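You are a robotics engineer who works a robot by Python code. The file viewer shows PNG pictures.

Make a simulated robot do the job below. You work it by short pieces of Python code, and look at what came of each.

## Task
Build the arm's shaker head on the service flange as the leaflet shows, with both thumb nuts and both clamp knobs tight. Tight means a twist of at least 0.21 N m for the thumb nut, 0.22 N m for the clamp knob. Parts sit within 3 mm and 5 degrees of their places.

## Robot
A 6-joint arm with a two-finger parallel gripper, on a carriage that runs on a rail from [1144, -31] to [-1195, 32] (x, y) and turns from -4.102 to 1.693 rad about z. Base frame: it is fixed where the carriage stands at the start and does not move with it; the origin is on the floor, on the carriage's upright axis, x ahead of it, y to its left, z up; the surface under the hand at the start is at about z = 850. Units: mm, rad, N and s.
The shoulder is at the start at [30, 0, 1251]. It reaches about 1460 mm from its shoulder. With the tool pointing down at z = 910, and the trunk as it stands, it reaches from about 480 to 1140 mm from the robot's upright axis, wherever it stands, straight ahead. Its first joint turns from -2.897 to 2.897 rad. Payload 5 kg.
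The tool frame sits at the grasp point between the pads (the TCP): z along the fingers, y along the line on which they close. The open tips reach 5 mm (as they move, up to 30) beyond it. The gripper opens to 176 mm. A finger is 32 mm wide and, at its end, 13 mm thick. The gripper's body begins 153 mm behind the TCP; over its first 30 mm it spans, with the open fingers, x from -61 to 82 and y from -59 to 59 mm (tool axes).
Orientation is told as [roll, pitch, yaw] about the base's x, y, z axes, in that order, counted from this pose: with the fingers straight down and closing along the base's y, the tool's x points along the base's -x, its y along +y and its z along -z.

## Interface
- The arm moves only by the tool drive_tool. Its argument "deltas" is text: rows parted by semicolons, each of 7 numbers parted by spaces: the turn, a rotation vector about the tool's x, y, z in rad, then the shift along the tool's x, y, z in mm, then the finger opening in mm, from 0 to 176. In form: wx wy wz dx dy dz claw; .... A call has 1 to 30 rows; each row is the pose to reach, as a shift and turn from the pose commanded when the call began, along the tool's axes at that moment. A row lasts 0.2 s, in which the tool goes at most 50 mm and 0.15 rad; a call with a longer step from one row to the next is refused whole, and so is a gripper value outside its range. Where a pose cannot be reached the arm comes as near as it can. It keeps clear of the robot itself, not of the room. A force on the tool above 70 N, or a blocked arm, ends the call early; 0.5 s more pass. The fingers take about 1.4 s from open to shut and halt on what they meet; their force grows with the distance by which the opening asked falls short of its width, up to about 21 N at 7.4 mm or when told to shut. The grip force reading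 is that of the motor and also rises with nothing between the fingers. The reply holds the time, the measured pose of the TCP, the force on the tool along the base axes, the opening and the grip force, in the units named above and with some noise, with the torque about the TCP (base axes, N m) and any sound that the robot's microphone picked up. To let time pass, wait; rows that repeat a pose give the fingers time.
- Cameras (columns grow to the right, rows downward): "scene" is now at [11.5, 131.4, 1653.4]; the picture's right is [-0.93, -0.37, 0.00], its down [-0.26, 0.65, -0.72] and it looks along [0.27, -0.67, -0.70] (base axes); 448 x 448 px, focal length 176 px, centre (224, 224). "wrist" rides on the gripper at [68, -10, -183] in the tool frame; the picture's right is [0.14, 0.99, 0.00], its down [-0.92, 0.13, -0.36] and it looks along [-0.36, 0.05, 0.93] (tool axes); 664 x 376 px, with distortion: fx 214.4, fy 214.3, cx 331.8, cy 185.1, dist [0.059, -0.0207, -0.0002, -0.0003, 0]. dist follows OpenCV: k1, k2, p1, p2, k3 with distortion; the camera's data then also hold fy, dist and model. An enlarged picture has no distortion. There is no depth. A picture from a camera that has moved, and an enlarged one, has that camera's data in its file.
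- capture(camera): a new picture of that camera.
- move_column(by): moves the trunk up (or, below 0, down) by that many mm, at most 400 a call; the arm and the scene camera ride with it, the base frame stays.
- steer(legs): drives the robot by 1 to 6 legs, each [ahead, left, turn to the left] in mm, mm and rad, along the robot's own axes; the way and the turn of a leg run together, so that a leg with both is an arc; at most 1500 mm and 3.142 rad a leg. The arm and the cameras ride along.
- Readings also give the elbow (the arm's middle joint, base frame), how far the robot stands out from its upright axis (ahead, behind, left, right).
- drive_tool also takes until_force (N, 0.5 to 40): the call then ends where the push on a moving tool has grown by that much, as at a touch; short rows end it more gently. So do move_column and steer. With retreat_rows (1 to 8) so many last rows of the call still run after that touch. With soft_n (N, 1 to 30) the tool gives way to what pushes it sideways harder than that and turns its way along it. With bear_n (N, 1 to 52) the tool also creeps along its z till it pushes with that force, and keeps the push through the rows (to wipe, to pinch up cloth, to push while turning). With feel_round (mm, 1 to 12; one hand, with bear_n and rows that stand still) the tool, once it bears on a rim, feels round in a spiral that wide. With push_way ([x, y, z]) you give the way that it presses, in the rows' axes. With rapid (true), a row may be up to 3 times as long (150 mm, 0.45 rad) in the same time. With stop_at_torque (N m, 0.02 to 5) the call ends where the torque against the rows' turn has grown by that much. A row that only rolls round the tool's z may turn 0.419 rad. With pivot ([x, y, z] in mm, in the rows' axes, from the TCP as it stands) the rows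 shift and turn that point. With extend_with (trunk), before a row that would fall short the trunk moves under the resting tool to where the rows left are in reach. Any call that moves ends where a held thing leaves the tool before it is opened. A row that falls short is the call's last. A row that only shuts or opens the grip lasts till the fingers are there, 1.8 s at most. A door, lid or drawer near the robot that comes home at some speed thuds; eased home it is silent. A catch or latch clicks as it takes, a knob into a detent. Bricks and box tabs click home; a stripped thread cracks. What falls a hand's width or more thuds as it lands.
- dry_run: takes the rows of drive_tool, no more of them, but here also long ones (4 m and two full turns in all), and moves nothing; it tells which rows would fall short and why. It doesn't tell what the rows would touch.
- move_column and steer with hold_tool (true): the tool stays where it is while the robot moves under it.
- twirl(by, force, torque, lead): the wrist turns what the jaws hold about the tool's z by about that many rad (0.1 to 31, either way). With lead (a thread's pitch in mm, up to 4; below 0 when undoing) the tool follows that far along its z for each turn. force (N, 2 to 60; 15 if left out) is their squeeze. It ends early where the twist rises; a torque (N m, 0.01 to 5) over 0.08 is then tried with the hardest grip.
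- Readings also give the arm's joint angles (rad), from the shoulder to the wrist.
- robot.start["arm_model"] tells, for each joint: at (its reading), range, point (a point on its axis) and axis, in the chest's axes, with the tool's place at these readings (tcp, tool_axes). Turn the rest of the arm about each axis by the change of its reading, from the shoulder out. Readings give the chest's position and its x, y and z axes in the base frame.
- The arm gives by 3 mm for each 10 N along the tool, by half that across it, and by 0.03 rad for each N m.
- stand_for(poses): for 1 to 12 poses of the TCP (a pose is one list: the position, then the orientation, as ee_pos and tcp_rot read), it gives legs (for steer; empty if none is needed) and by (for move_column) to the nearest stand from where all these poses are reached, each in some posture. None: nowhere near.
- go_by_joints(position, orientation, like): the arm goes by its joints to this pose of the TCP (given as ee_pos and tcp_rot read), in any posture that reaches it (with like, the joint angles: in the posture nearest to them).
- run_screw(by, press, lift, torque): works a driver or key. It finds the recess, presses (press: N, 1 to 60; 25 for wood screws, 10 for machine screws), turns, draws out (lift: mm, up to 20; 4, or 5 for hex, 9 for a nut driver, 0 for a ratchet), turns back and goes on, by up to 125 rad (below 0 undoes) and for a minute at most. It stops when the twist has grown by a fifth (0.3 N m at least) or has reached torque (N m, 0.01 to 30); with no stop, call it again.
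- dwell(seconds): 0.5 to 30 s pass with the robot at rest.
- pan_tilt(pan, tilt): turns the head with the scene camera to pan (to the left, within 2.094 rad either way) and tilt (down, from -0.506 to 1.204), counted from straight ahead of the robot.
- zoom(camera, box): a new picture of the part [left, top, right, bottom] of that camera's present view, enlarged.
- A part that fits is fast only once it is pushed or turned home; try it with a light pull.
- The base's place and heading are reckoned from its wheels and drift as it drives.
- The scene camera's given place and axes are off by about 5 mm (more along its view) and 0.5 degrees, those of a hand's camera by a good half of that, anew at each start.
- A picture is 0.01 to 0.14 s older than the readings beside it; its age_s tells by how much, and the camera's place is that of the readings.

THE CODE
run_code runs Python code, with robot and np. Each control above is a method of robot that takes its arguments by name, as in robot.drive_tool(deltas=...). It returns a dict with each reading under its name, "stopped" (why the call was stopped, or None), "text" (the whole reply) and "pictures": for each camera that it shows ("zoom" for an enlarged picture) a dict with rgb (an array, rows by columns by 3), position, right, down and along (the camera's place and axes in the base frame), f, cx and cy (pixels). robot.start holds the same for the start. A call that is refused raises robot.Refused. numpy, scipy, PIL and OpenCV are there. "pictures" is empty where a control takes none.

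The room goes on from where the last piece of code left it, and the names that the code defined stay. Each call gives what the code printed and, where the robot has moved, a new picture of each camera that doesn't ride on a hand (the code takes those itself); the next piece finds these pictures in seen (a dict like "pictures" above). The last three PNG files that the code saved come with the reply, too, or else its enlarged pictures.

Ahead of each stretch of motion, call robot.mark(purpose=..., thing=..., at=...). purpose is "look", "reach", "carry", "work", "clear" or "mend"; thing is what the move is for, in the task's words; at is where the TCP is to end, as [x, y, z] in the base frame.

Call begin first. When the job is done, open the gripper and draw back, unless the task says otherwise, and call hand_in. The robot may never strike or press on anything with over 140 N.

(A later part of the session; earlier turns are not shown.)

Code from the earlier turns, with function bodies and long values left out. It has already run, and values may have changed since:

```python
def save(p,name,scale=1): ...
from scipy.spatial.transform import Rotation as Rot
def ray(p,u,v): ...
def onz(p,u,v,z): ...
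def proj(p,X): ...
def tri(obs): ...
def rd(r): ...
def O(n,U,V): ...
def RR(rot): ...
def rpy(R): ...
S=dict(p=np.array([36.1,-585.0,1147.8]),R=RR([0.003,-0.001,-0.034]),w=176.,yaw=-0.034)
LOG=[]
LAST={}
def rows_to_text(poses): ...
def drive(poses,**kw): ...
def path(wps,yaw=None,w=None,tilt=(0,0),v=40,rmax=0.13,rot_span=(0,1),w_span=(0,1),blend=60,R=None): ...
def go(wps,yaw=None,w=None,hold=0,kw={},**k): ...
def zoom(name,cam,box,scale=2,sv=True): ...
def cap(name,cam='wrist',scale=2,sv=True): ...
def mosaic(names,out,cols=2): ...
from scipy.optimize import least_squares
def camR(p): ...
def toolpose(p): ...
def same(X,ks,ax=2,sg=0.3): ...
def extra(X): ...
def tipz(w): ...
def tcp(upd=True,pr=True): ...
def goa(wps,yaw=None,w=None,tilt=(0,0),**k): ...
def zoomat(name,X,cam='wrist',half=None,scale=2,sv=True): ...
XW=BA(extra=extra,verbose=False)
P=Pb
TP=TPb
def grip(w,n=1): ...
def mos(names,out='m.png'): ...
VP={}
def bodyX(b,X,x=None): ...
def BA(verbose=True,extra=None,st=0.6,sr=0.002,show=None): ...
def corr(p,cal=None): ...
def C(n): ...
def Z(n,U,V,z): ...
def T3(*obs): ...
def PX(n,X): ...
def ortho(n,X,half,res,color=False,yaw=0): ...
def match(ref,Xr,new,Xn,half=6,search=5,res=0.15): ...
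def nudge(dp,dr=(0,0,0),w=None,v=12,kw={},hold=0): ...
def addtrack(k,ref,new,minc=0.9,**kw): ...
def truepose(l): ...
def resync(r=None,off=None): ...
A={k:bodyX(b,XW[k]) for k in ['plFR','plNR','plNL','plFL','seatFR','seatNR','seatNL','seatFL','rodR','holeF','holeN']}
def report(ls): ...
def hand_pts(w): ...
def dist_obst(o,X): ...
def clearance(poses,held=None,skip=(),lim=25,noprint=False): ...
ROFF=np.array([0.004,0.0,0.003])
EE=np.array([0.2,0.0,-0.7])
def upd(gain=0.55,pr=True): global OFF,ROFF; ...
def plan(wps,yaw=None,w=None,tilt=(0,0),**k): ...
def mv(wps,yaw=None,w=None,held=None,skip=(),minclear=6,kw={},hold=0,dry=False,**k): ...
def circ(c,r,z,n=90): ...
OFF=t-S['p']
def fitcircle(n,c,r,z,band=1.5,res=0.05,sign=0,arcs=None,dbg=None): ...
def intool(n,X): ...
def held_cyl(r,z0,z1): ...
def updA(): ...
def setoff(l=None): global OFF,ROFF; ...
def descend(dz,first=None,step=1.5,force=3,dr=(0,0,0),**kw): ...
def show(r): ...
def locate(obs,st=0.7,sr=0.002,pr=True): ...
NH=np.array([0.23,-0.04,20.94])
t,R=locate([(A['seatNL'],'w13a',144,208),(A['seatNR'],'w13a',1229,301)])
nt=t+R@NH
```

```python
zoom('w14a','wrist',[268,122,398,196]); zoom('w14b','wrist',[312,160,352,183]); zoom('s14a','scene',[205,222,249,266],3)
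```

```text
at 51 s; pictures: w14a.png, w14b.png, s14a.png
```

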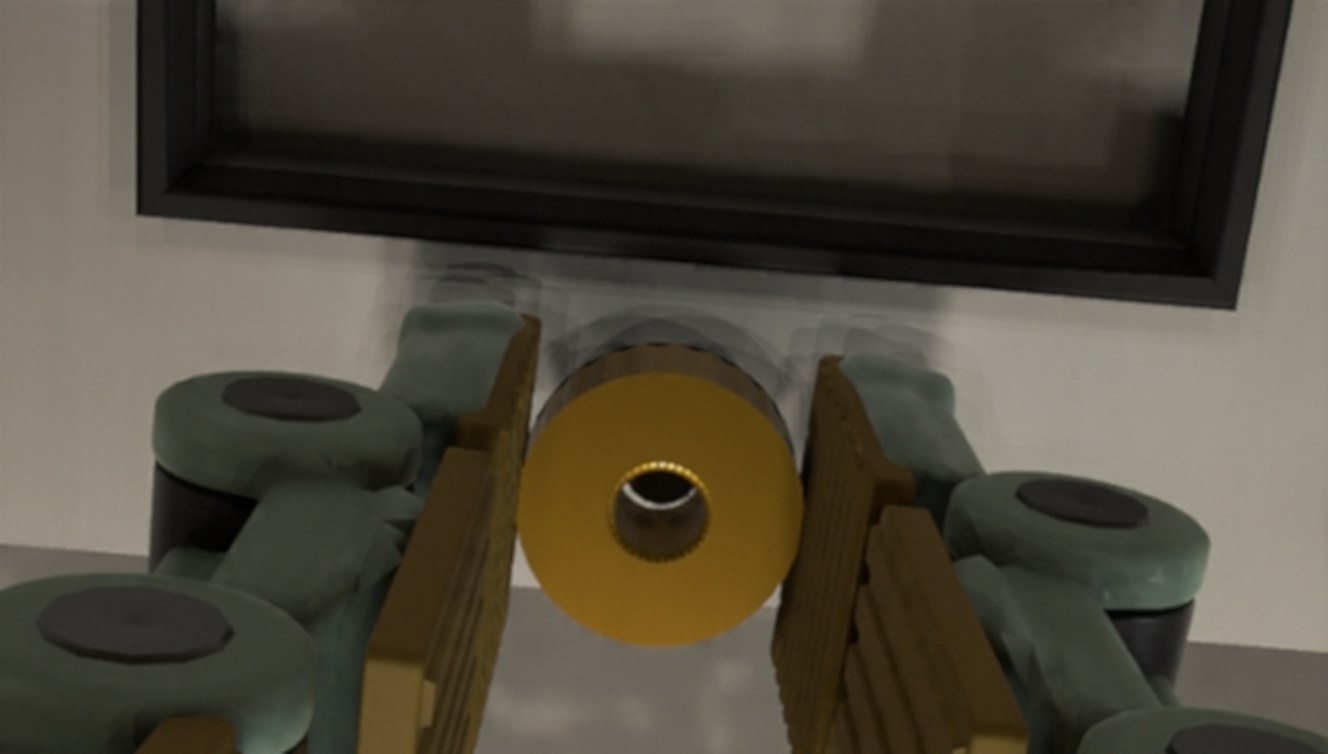

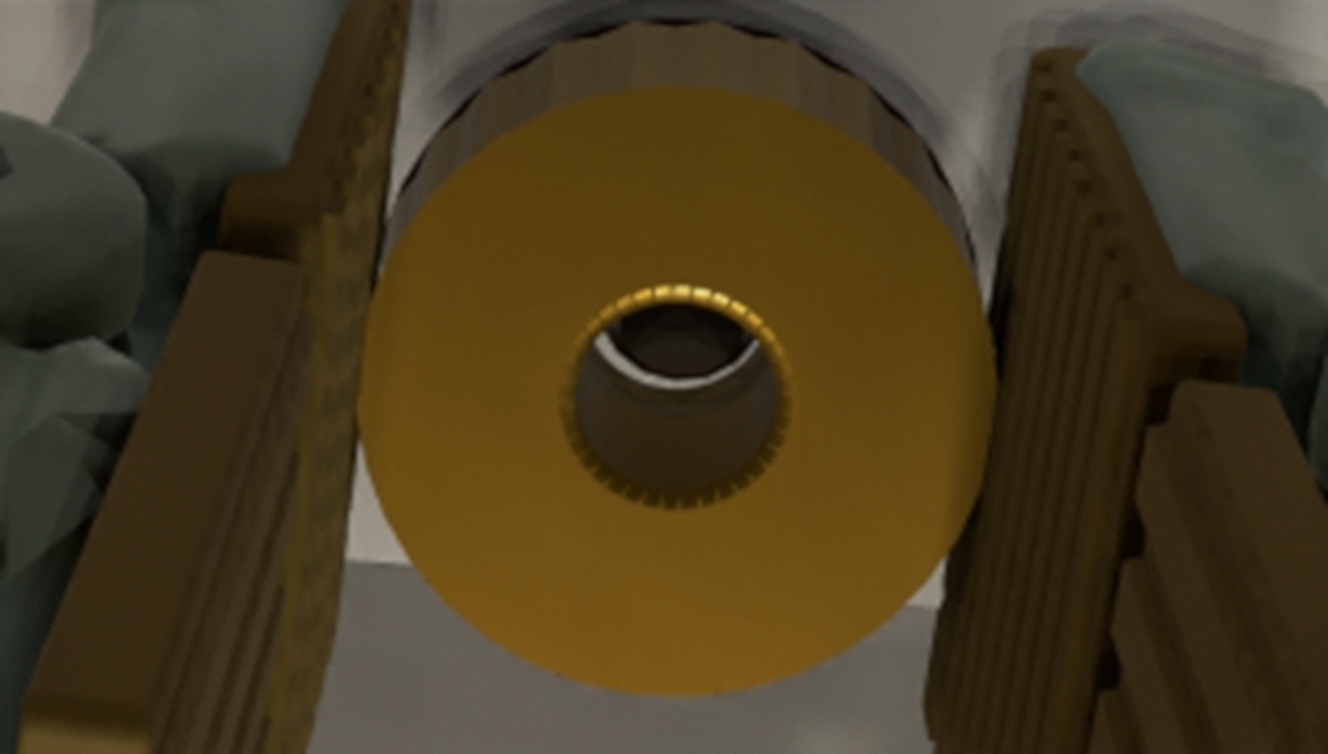

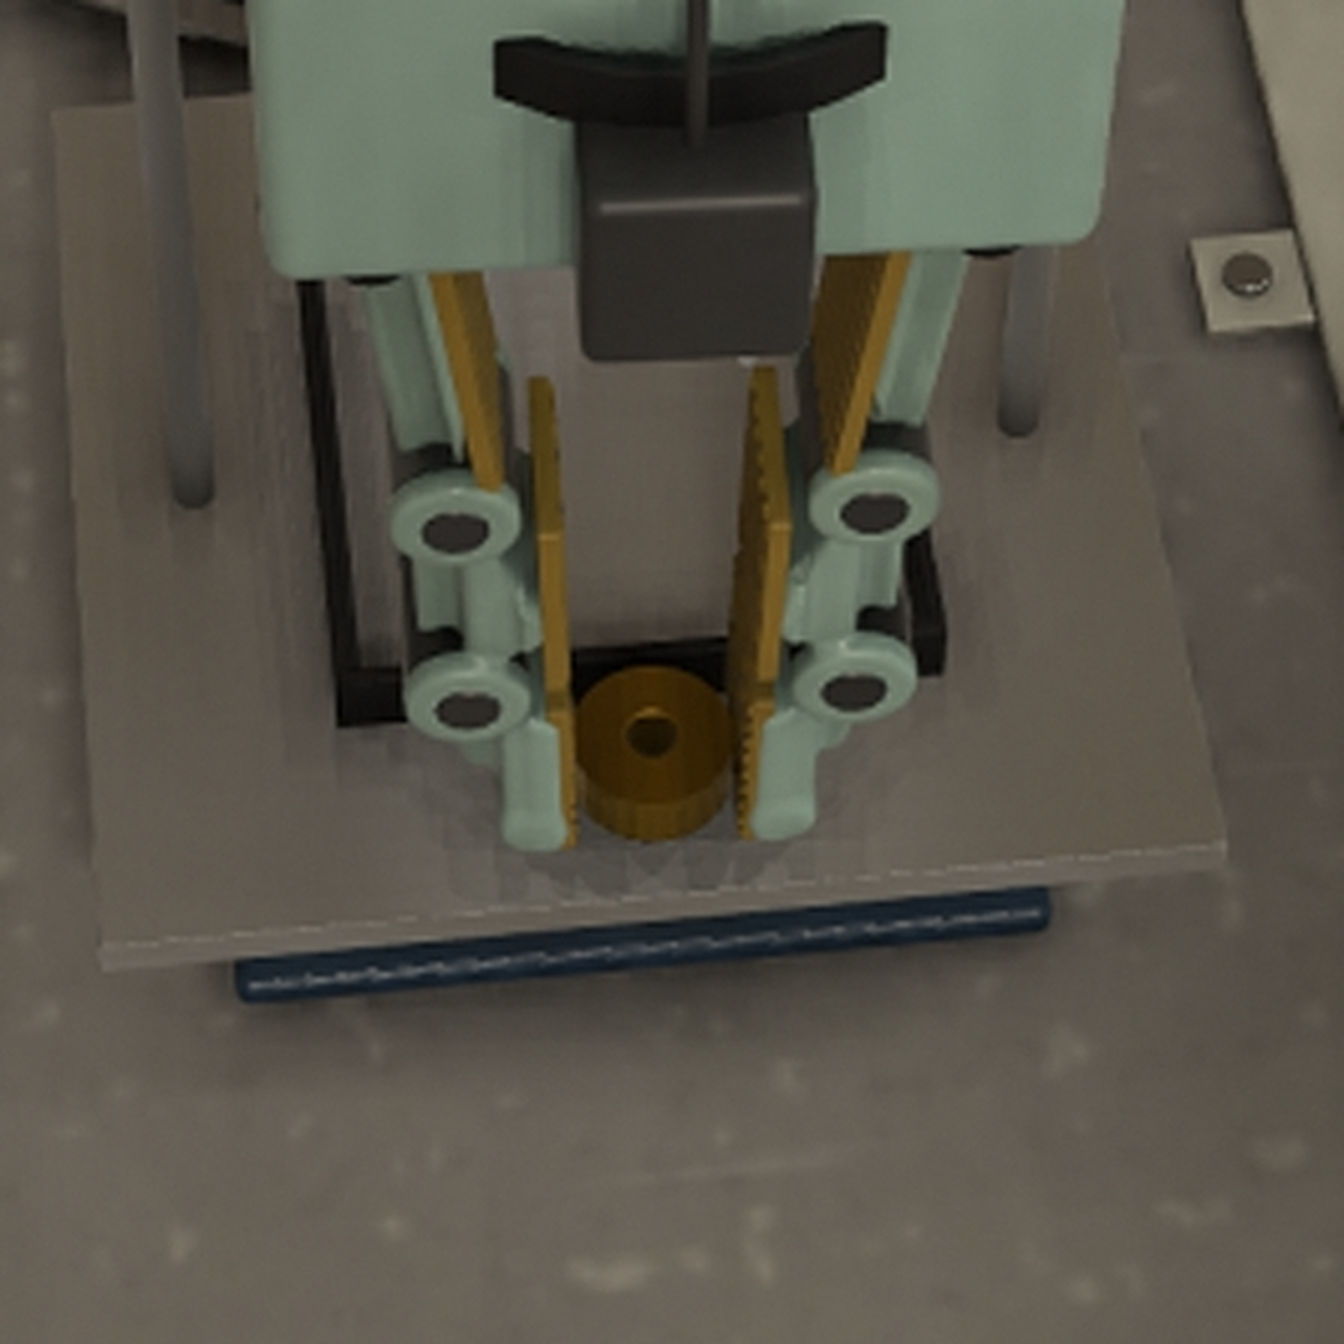

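```python
t,R=locate([(A['seatNL'],'w14a',136,214),(A['seatNR'],'w14a',1238,310)])
nt=t+R@NH; print(nt,nt-XW['studN'])
d=XW['studN']-nt
r=descend(8,first=[0.5*d[0],0.5*d[1],-0.5],step=0.6,force=3)
zoom('w15a','wrist',[268,122,398,196]); zoom('w15b','wrist',[312,160,352,183])
```

```text
located [ 440.13 -565.35  900.23] [ 0.002 -0.001  1.498] moved [ 0.18 -0.1  -0.47] res [ 0.4 -0.1 -0.4 -0. ]
[ 440.119 -565.554  879.286] [ 0.364  0.639 11.445]
t 52.2 stop stopped in row 5: the force on the tool changed by as much as was aske | ee [439.9, -564.7, 899.0] [0.003, -0.001, 1.498] | F [-0.2, 1.7, -2.3] T [-0.02, -0.01, 0.03] | w 28.0 19.8
  est [ 439.87 -565.65  898.67] [ 0.002 -0.001  1.498] meas off [-0.21  1.84 -3.26] [0.001 0.    0.   ]
at 52 s; pictures: scene, w15a.png, w15b.png
```

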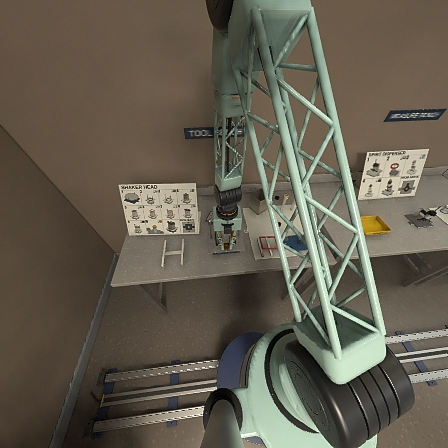

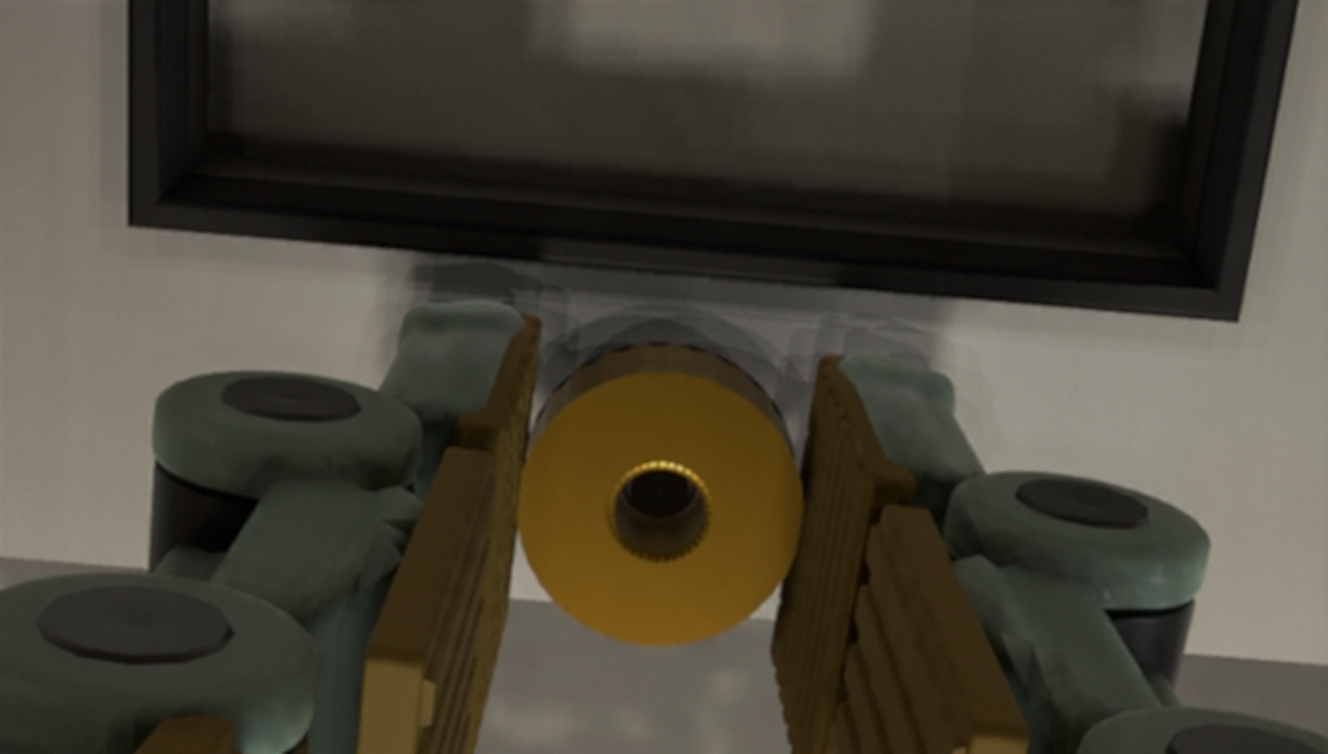

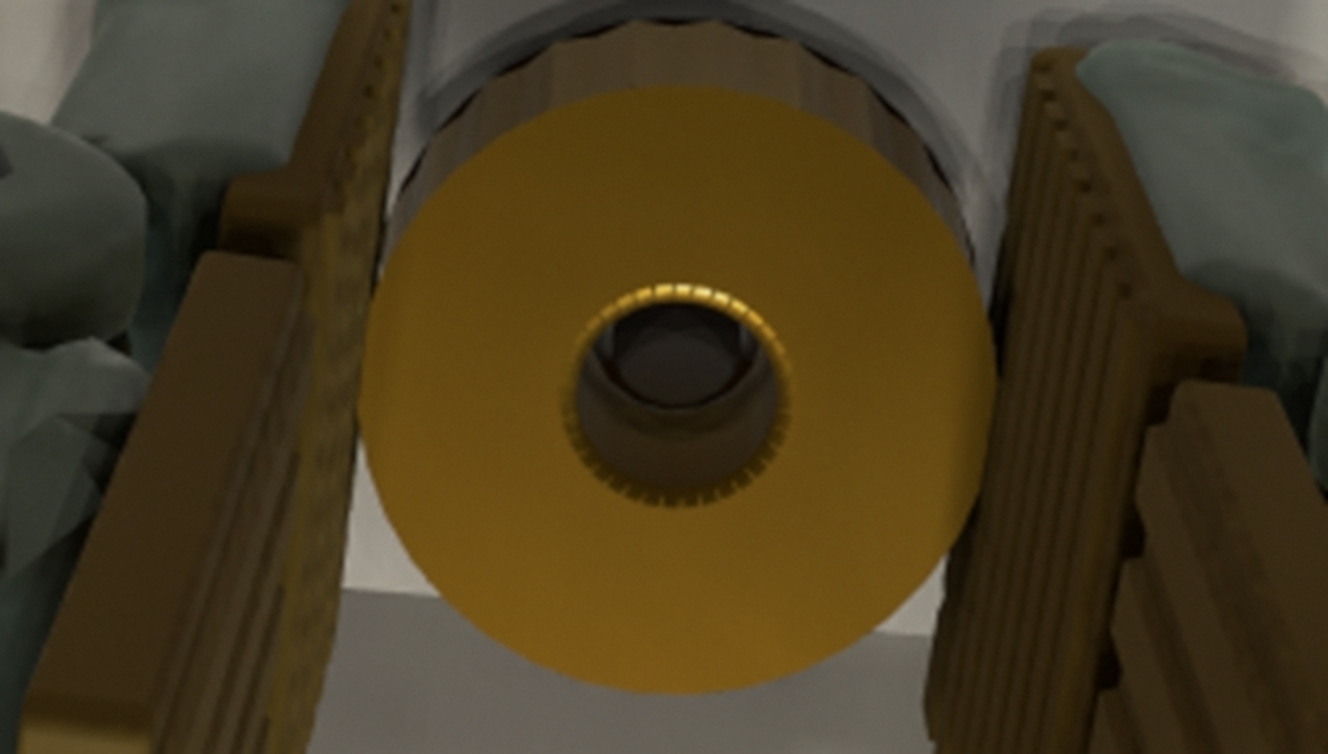

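```python
t,R=locate([(A['seatNL'],'w15a',128,225),(A['seatNR'],'w15a',1240,322)])
nt=t+R@NH; print(nt,nt-XW['studN'])
d=np.r_[XW['studN'][:2],900.4]-t; print(d)
p=S['p'].copy()
r=drive([(p,S['R'],35),(p+d*[0.5,0.5,0.5],S['R'],35),(p+d*[0.8,0.8,1],S['R'],35)]); upd(0.4)
zoom('w16a','wrist',[268,122,398,196]); zoom('s16a','scene',[205,222,249,266],3)
```

```text
located [ 439.88 -566.02  897.97] [ 0.002 -0.001  1.498] moved [ 0.01 -0.37 -0.69] res [ 0.5  0.  -0.5 -0.3]
[ 439.852 -566.221  877.034] [ 0.097 -0.029  9.193]
[-0.12  -0.172  2.425]
t 53.4 stop None | ee [439.0, -567.1, 900.8] [0.003, -0.001, 1.498] | F [-0.5, -0.8, 0.1] T [-0.01, -0.03, -0.02] | w 35.2 0.0
  est [ 439.72 -566.54  900.43] [ 0.002 -0.002  1.498] meas off [-0.23  0.5  -3.88] [ 0.001 -0.     0.   ]
at 53 s; pictures: scene, w16a.png, s16a.png
```

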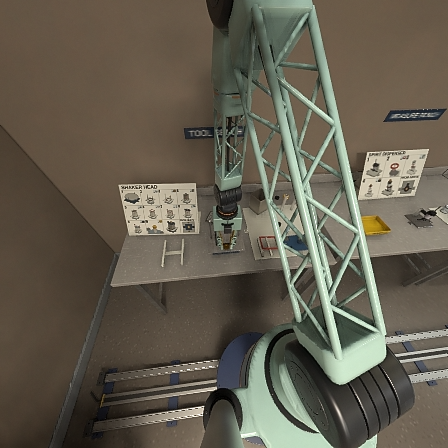

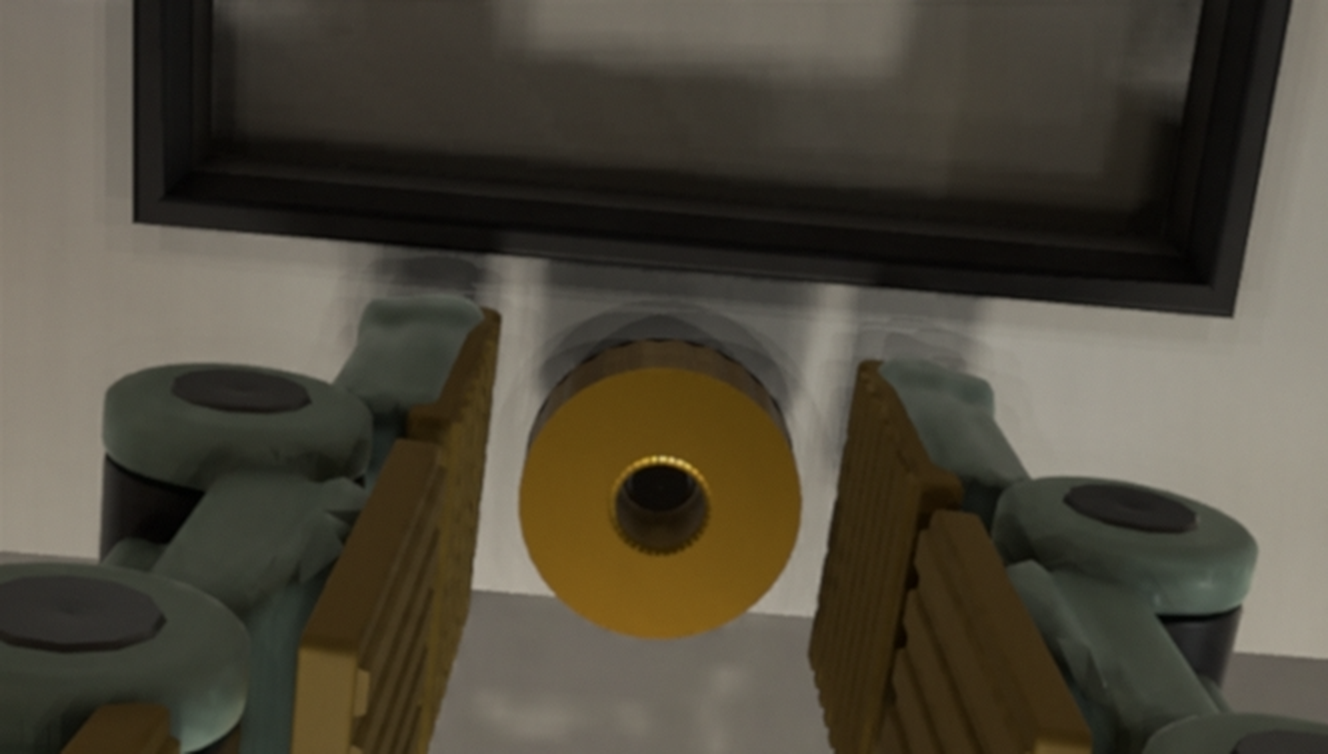

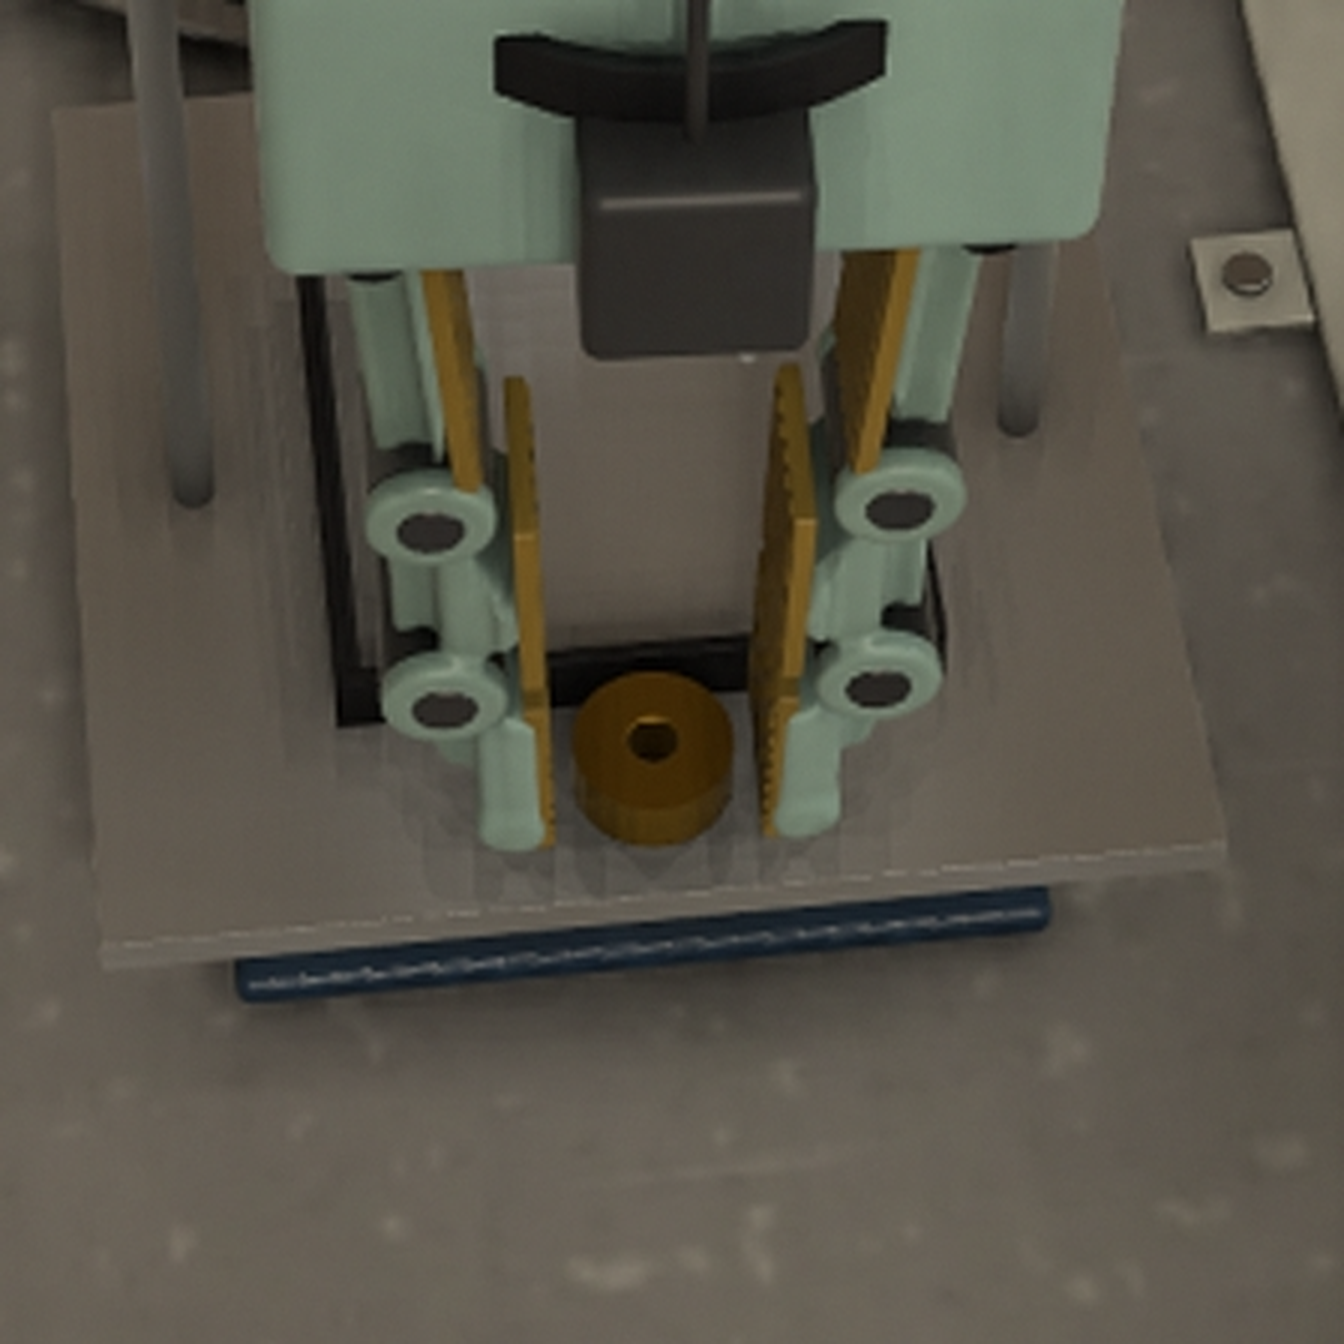

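```python
t,R=locate([(A['seatNL'],'w16a',134,221),(A['seatNR'],'w16a',1233,318)])
def nutz(n,stud,z0=875,r0=13.9,arcs=[(0,360)]):
    z=z0
    for i in range(3):
        f=fitcircle(n,stud,r0,z,arcs=arcs); cam=C(n)['position']
        a=f[0]-cam; k=np.dot(stud[:2]-cam[:2],a[:2])/np.dot(a[:2],a[:2]); z=cam[2]+a[2]*k
    return round(z,2),f
print(nutz('w16a',XW['studN'],877))
def twirl(**kw):
    r=robot.twirl(**kw); LAST.clear(); LAST.update(r)
    LOG.append(dict(p=S['p'].copy(),R=S['R'].copy(),ee=np.array(r['ee_pos']),rot=np.array(r['tcp_rot']),stopped=r['stopped'],kw=kw))
    print(r['text']); return r
r=twirl(by=12.5,force=15,torque=0.32)
zoom('w17a','wrist',[268,122,398,196]); zoom('s17a','scene',[205,222,249,266],3); print(toolpose(P['w17a'])[0],rpy(toolpose(P['w17a'])[1]))
```

```text
located [ 439.84 -566.17  900.41] [ 0.002 -0.002  1.499] moved [ 0.13  0.37 -0.01] res [ 0.   0.4 -0.1 -0.3]
(np.float64(876.88), (array([ 439.76 , -566.199,  876.903]), 13.93, 0.052, 117))
clock: 92.1
ee_pos: [439.2, -565.7, 903.0]
tcp_rot: [-0.005, 0.007, -1.578]
contact_force: [-0.1, 1.2, 0.2]
mean force: [0.13, 0.11, -0.94]
torque: [0.0, -0.03, -0.02]
gripper_width: 43.1
grasp_force: 0.0
joint angles: [-0.255, 0.735, 0.0, 2.346, -0.058, 0.07, 0.291]
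elbow: [427.2, -493.0, 1699.2]
trunk travel left (down, up): [-218.0, 132.0]
robot x, y, heading: [318.4, -11.6, -1.6]
stands out: [616.0, 247.0, 1054.0, 1746.0]
chest position: [319.9, -9.5, 1251.3]
chest axes: [[-0.029, -0.9996, 0.0], [0.9996, -0.029, 0.0], [0.0, 0.0, 1.0]]
head pan, tilt: [-0.098, 0.867]
fingers rolled: 12.497
strokes: 5
[ 439.532 -564.649  902.896] [-0.007  0.008 -1.576]
at 92 s; pictures: scene, w17a.png, s17a.png
```

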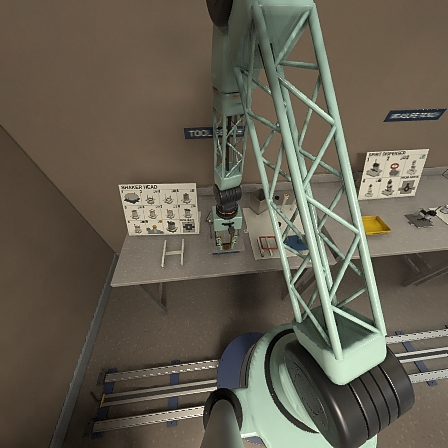

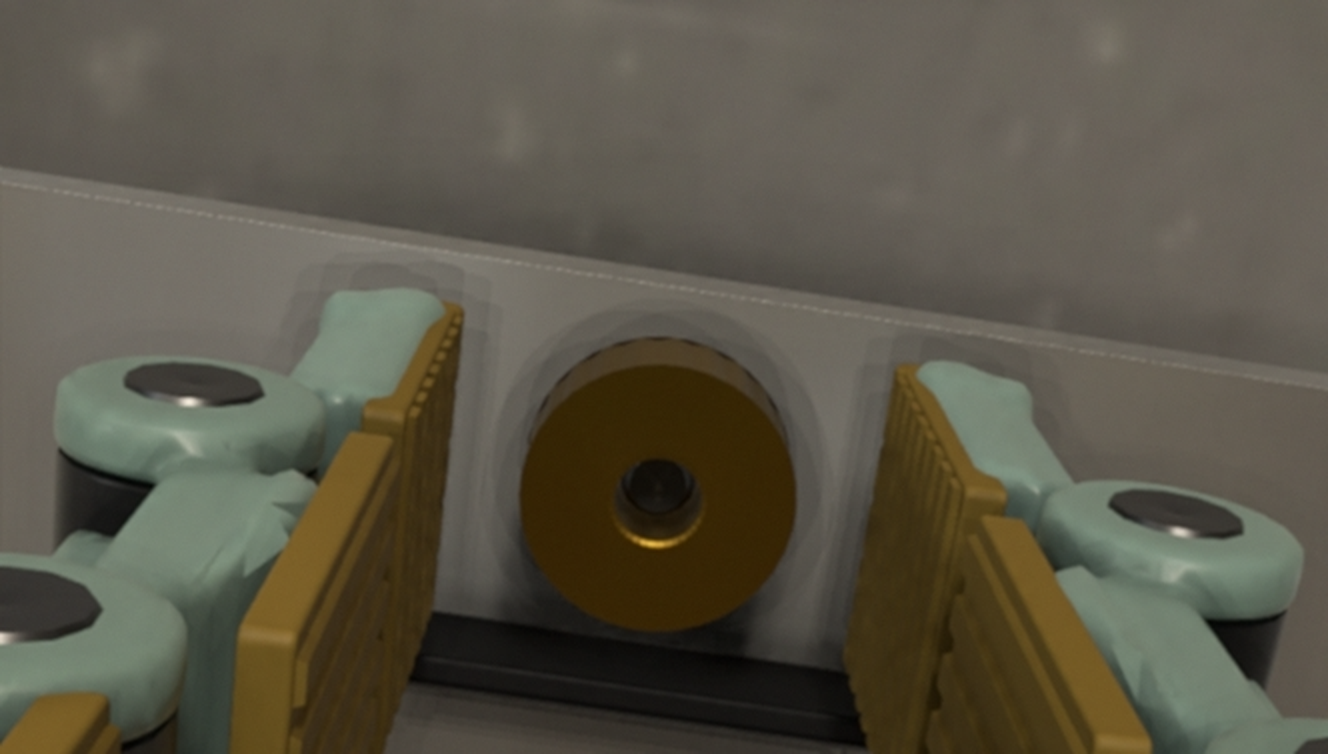

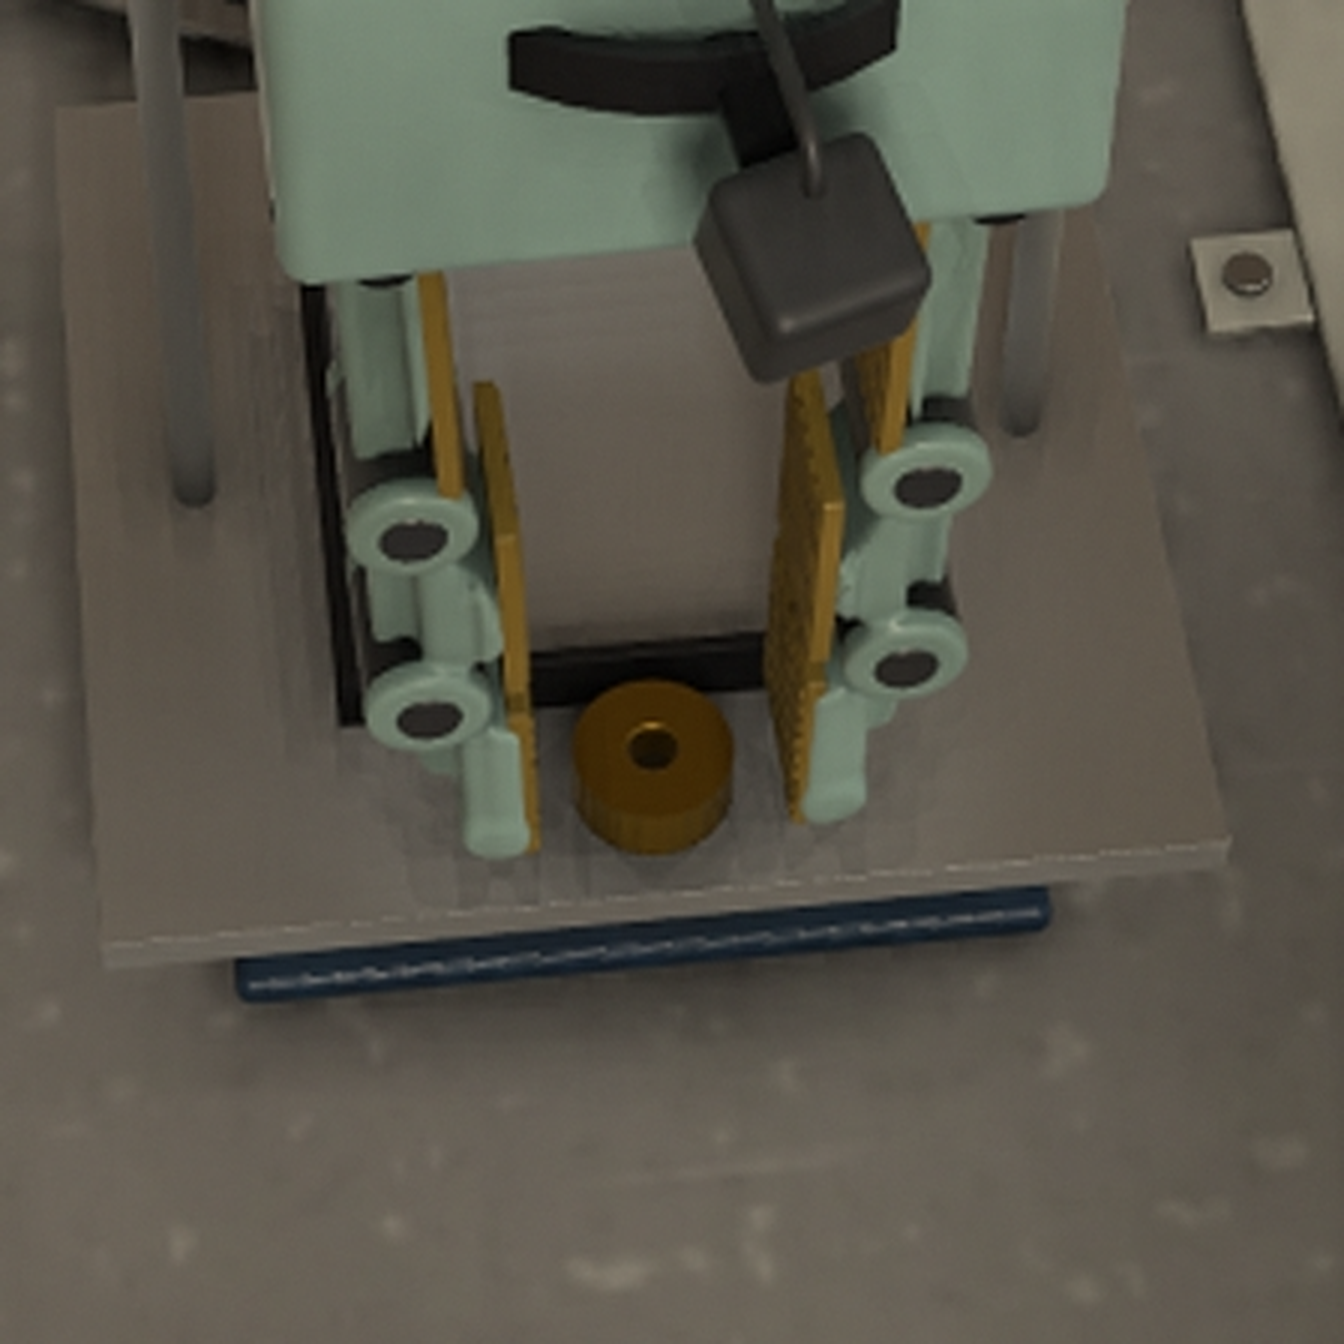

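```python
def rebase(yaw_hint=None):
    global OFF,ROFF
    p=robot.capture(camera='wrist')['pictures']['wrist']; t,R=toolpose(p); l=len(LOG)-1; TP[l]=(t,R)
    te=(t+np.array(LAST['ee_pos'])+EE)/2
    Re=Rot.from_matrix(np.array([R,R,RR(LAST['tcp_rot'])])).mean().as_matrix()
    j=LAST['joint angles']; yj=-1.6-j[0]-j[6]-j[4]*np.cos(j[5]); y=rpy(Re)[2]; y+=2*np.pi*round((yj-y)/(2*np.pi))
    S.update(p=te.copy(),R=Re,yaw=y,w=LAST['gripper_width']); OFF=np.zeros(3); ROFF=np.zeros(3); LOG[-1]['p']=te.copy(); LOG[-1]['R']=Re
    VP[l]=np.r_[Rot.from_matrix(Re@R.T).as_rotvec(),te-t]; print('rebased',te.round(2),rpy(Re).round(4),round(y,3))
rebase()
cap('w17'); zoomat('w17d',XW['screwL'],sv=False); zoomat('w17e',XW['board2'],sv=False); zoomat('w17f',A['plNL']); zoomat('w17g',A['plNR'])
for k,ref,new in [('screwL','w5d','w17d'),('board2','w5e','w17e')]: print(k,PX(new,XW[k]),match(ref,XW[k],new,XW[k],half=4))
print(PX('w17f',A['plNL']),PX('w17g',A['plNR']))
print(fitcircle('w17a',XW['studN'],13.9,874.4))
```

```text
rebased [ 439.47 -565.17  902.6 ] [-0.006  0.008 -1.576] -1.576
screwL [[655.  374.8]] (array([-3.51 ,  1.414,  0.   ]), 0.3613843023777008)
board2 [[657.8 373. ]] (array([-0.268,  0.86 ,  0.   ]), 0.9517766237258911)
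[[673.5 375.4]] [[661.3 373.5]]
(array([ 439.234, -565.839,  874.4  ]), 13.92, 0.054, 118)
at 92 s; pictures: w17.png, w17f.png, w17g.png
```

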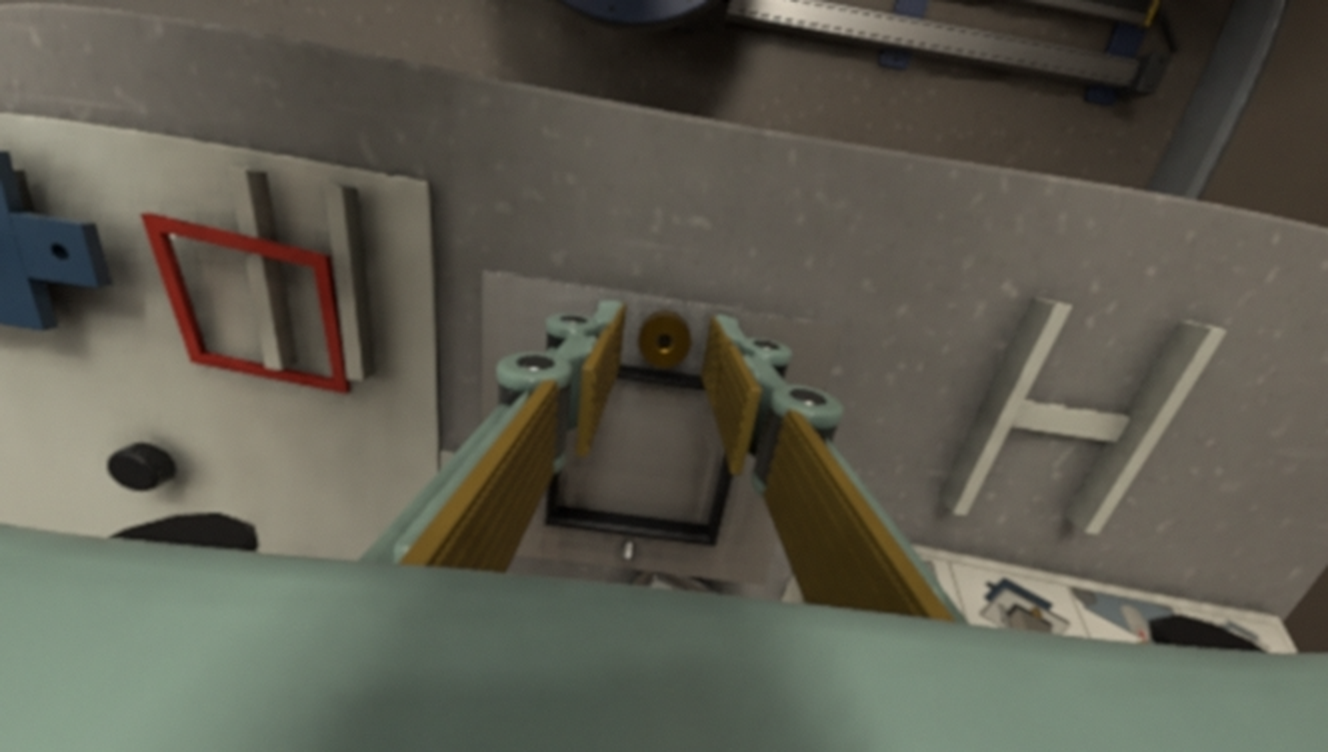

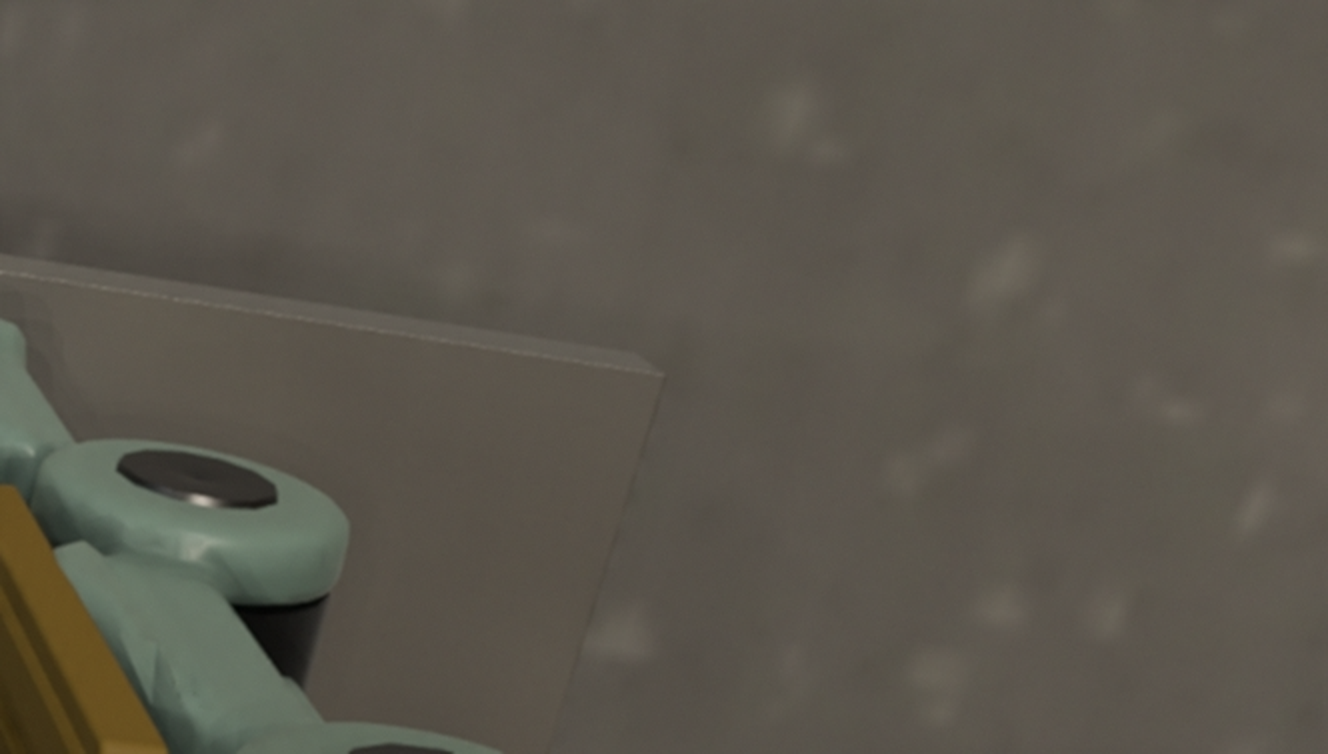

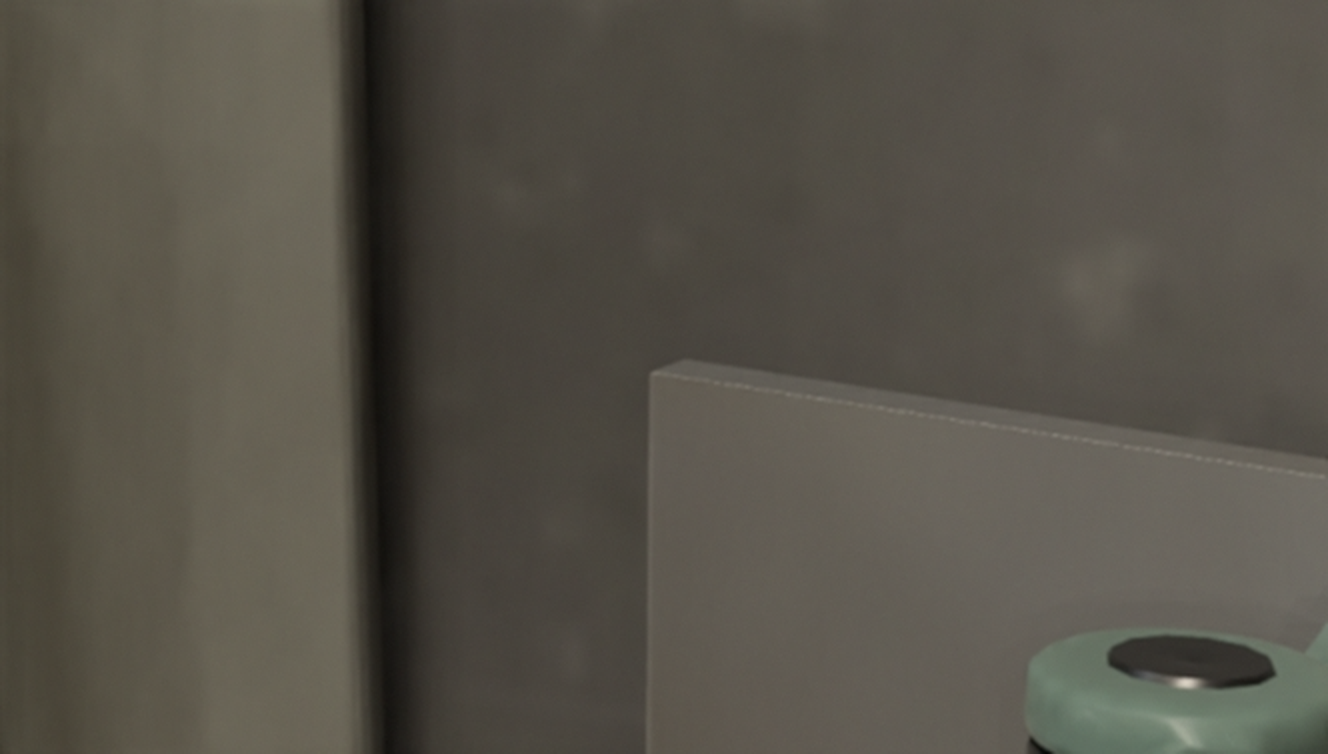

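```python
def center_on(n,stud,z,r0=13.9,arcs=None):
    f=fitcircle(n,stud,r0,z,arcs=arcs); l=P[n]['log']; VP[l][3:5]+=(stud-f[0])[:2]; setoff(); t,R=truepose(l); print('hand',t.round(2),f[1:]); return t,R
t,R=center_on('w17a',XW['studN'],874.4)
def roll_rows(ang,w,step=0.40,p=None,dz=0):
    n=int(np.ceil(abs(ang)/step)); p=S['p'] if p is None else p
    return [(p+[0,0,dz*(i+1)/n],S['R']@Rot.from_rotvec([0,0,ang*(i+1)/n]).as_matrix(),w) for i in range(n)]
def roll(ang,w=None,step=0.40,**kw):
    w=S['w'] if w is None else w; R_=S['R'].copy(); y0=S['yaw']; j0=LAST['joint angles']
    r=drive(roll_rows(ang,w,step),**kw); j1=r['joint angles']
    done=(j1[6]+j1[4]*np.cos(j1[5])+j1[0])-(j0[6]+j0[4]*np.cos(j0[5])+j0[0])
    if r['stopped']:
        S['R']=R_@Rot.from_rotvec([0,0,done]).as_matrix(); S['yaw']=y0-done
    else: S['yaw']=y0-ang
    print('   rolled',round(done,3),'yaw',round(S['yaw'],3),'j',j1); return r
d=np.r_[XW['studN'][:2],901.3]-t; print(d)
Rn=Rot.from_rotvec([0.004,-0.005,0]).as_matrix()@S['R']; p=S['p']+d
r=drive([(p,Rn,34),(p,Rn,23)]); upd(0.5)
r=roll(2.7,stop_at_torque=0.12); upd(0.5)
zoom('s18a','scene',[205,222,249,266],3)
```

```text
hand [ 439.99 -565.53  902.6 ] (13.92, 0.054, 118)
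[-0.232 -0.664 -1.298]
t 92.8 stop None | ee [439.0, -567.1, 901.7] [-0.004, 0.014, -1.578] | F [1.1, -0.3, 0.7] T [-0.02, -0.04, 0.0] | w 27.3 8.6
  est [ 439.64 -566.45  901.14] [-0.004  0.014 -1.576] meas off [ 0.29 -0.87 -0.32] [0.003 0.004 0.001]
t 95.0 stop None | ee [438.9, -565.5, 902.1] [-0.008, -0.009, 1.996] | F [0.7, 0.2, 0.3] T [-0.13, -0.06, -0.04] | w 27.3 10.6
   rolled 2.71 yaw -4.276 j [-0.248, 0.738, 0.0, 2.34, 0.08, 0.075, 2.855]
  est [ 439.42 -566.39  901.37] [-0.006 -0.01   2.001] meas off [-0.03 -0.49  0.29] [-0.001 -0.005 -0.009]
at 95 s; pictures: scene, s18a.png
```

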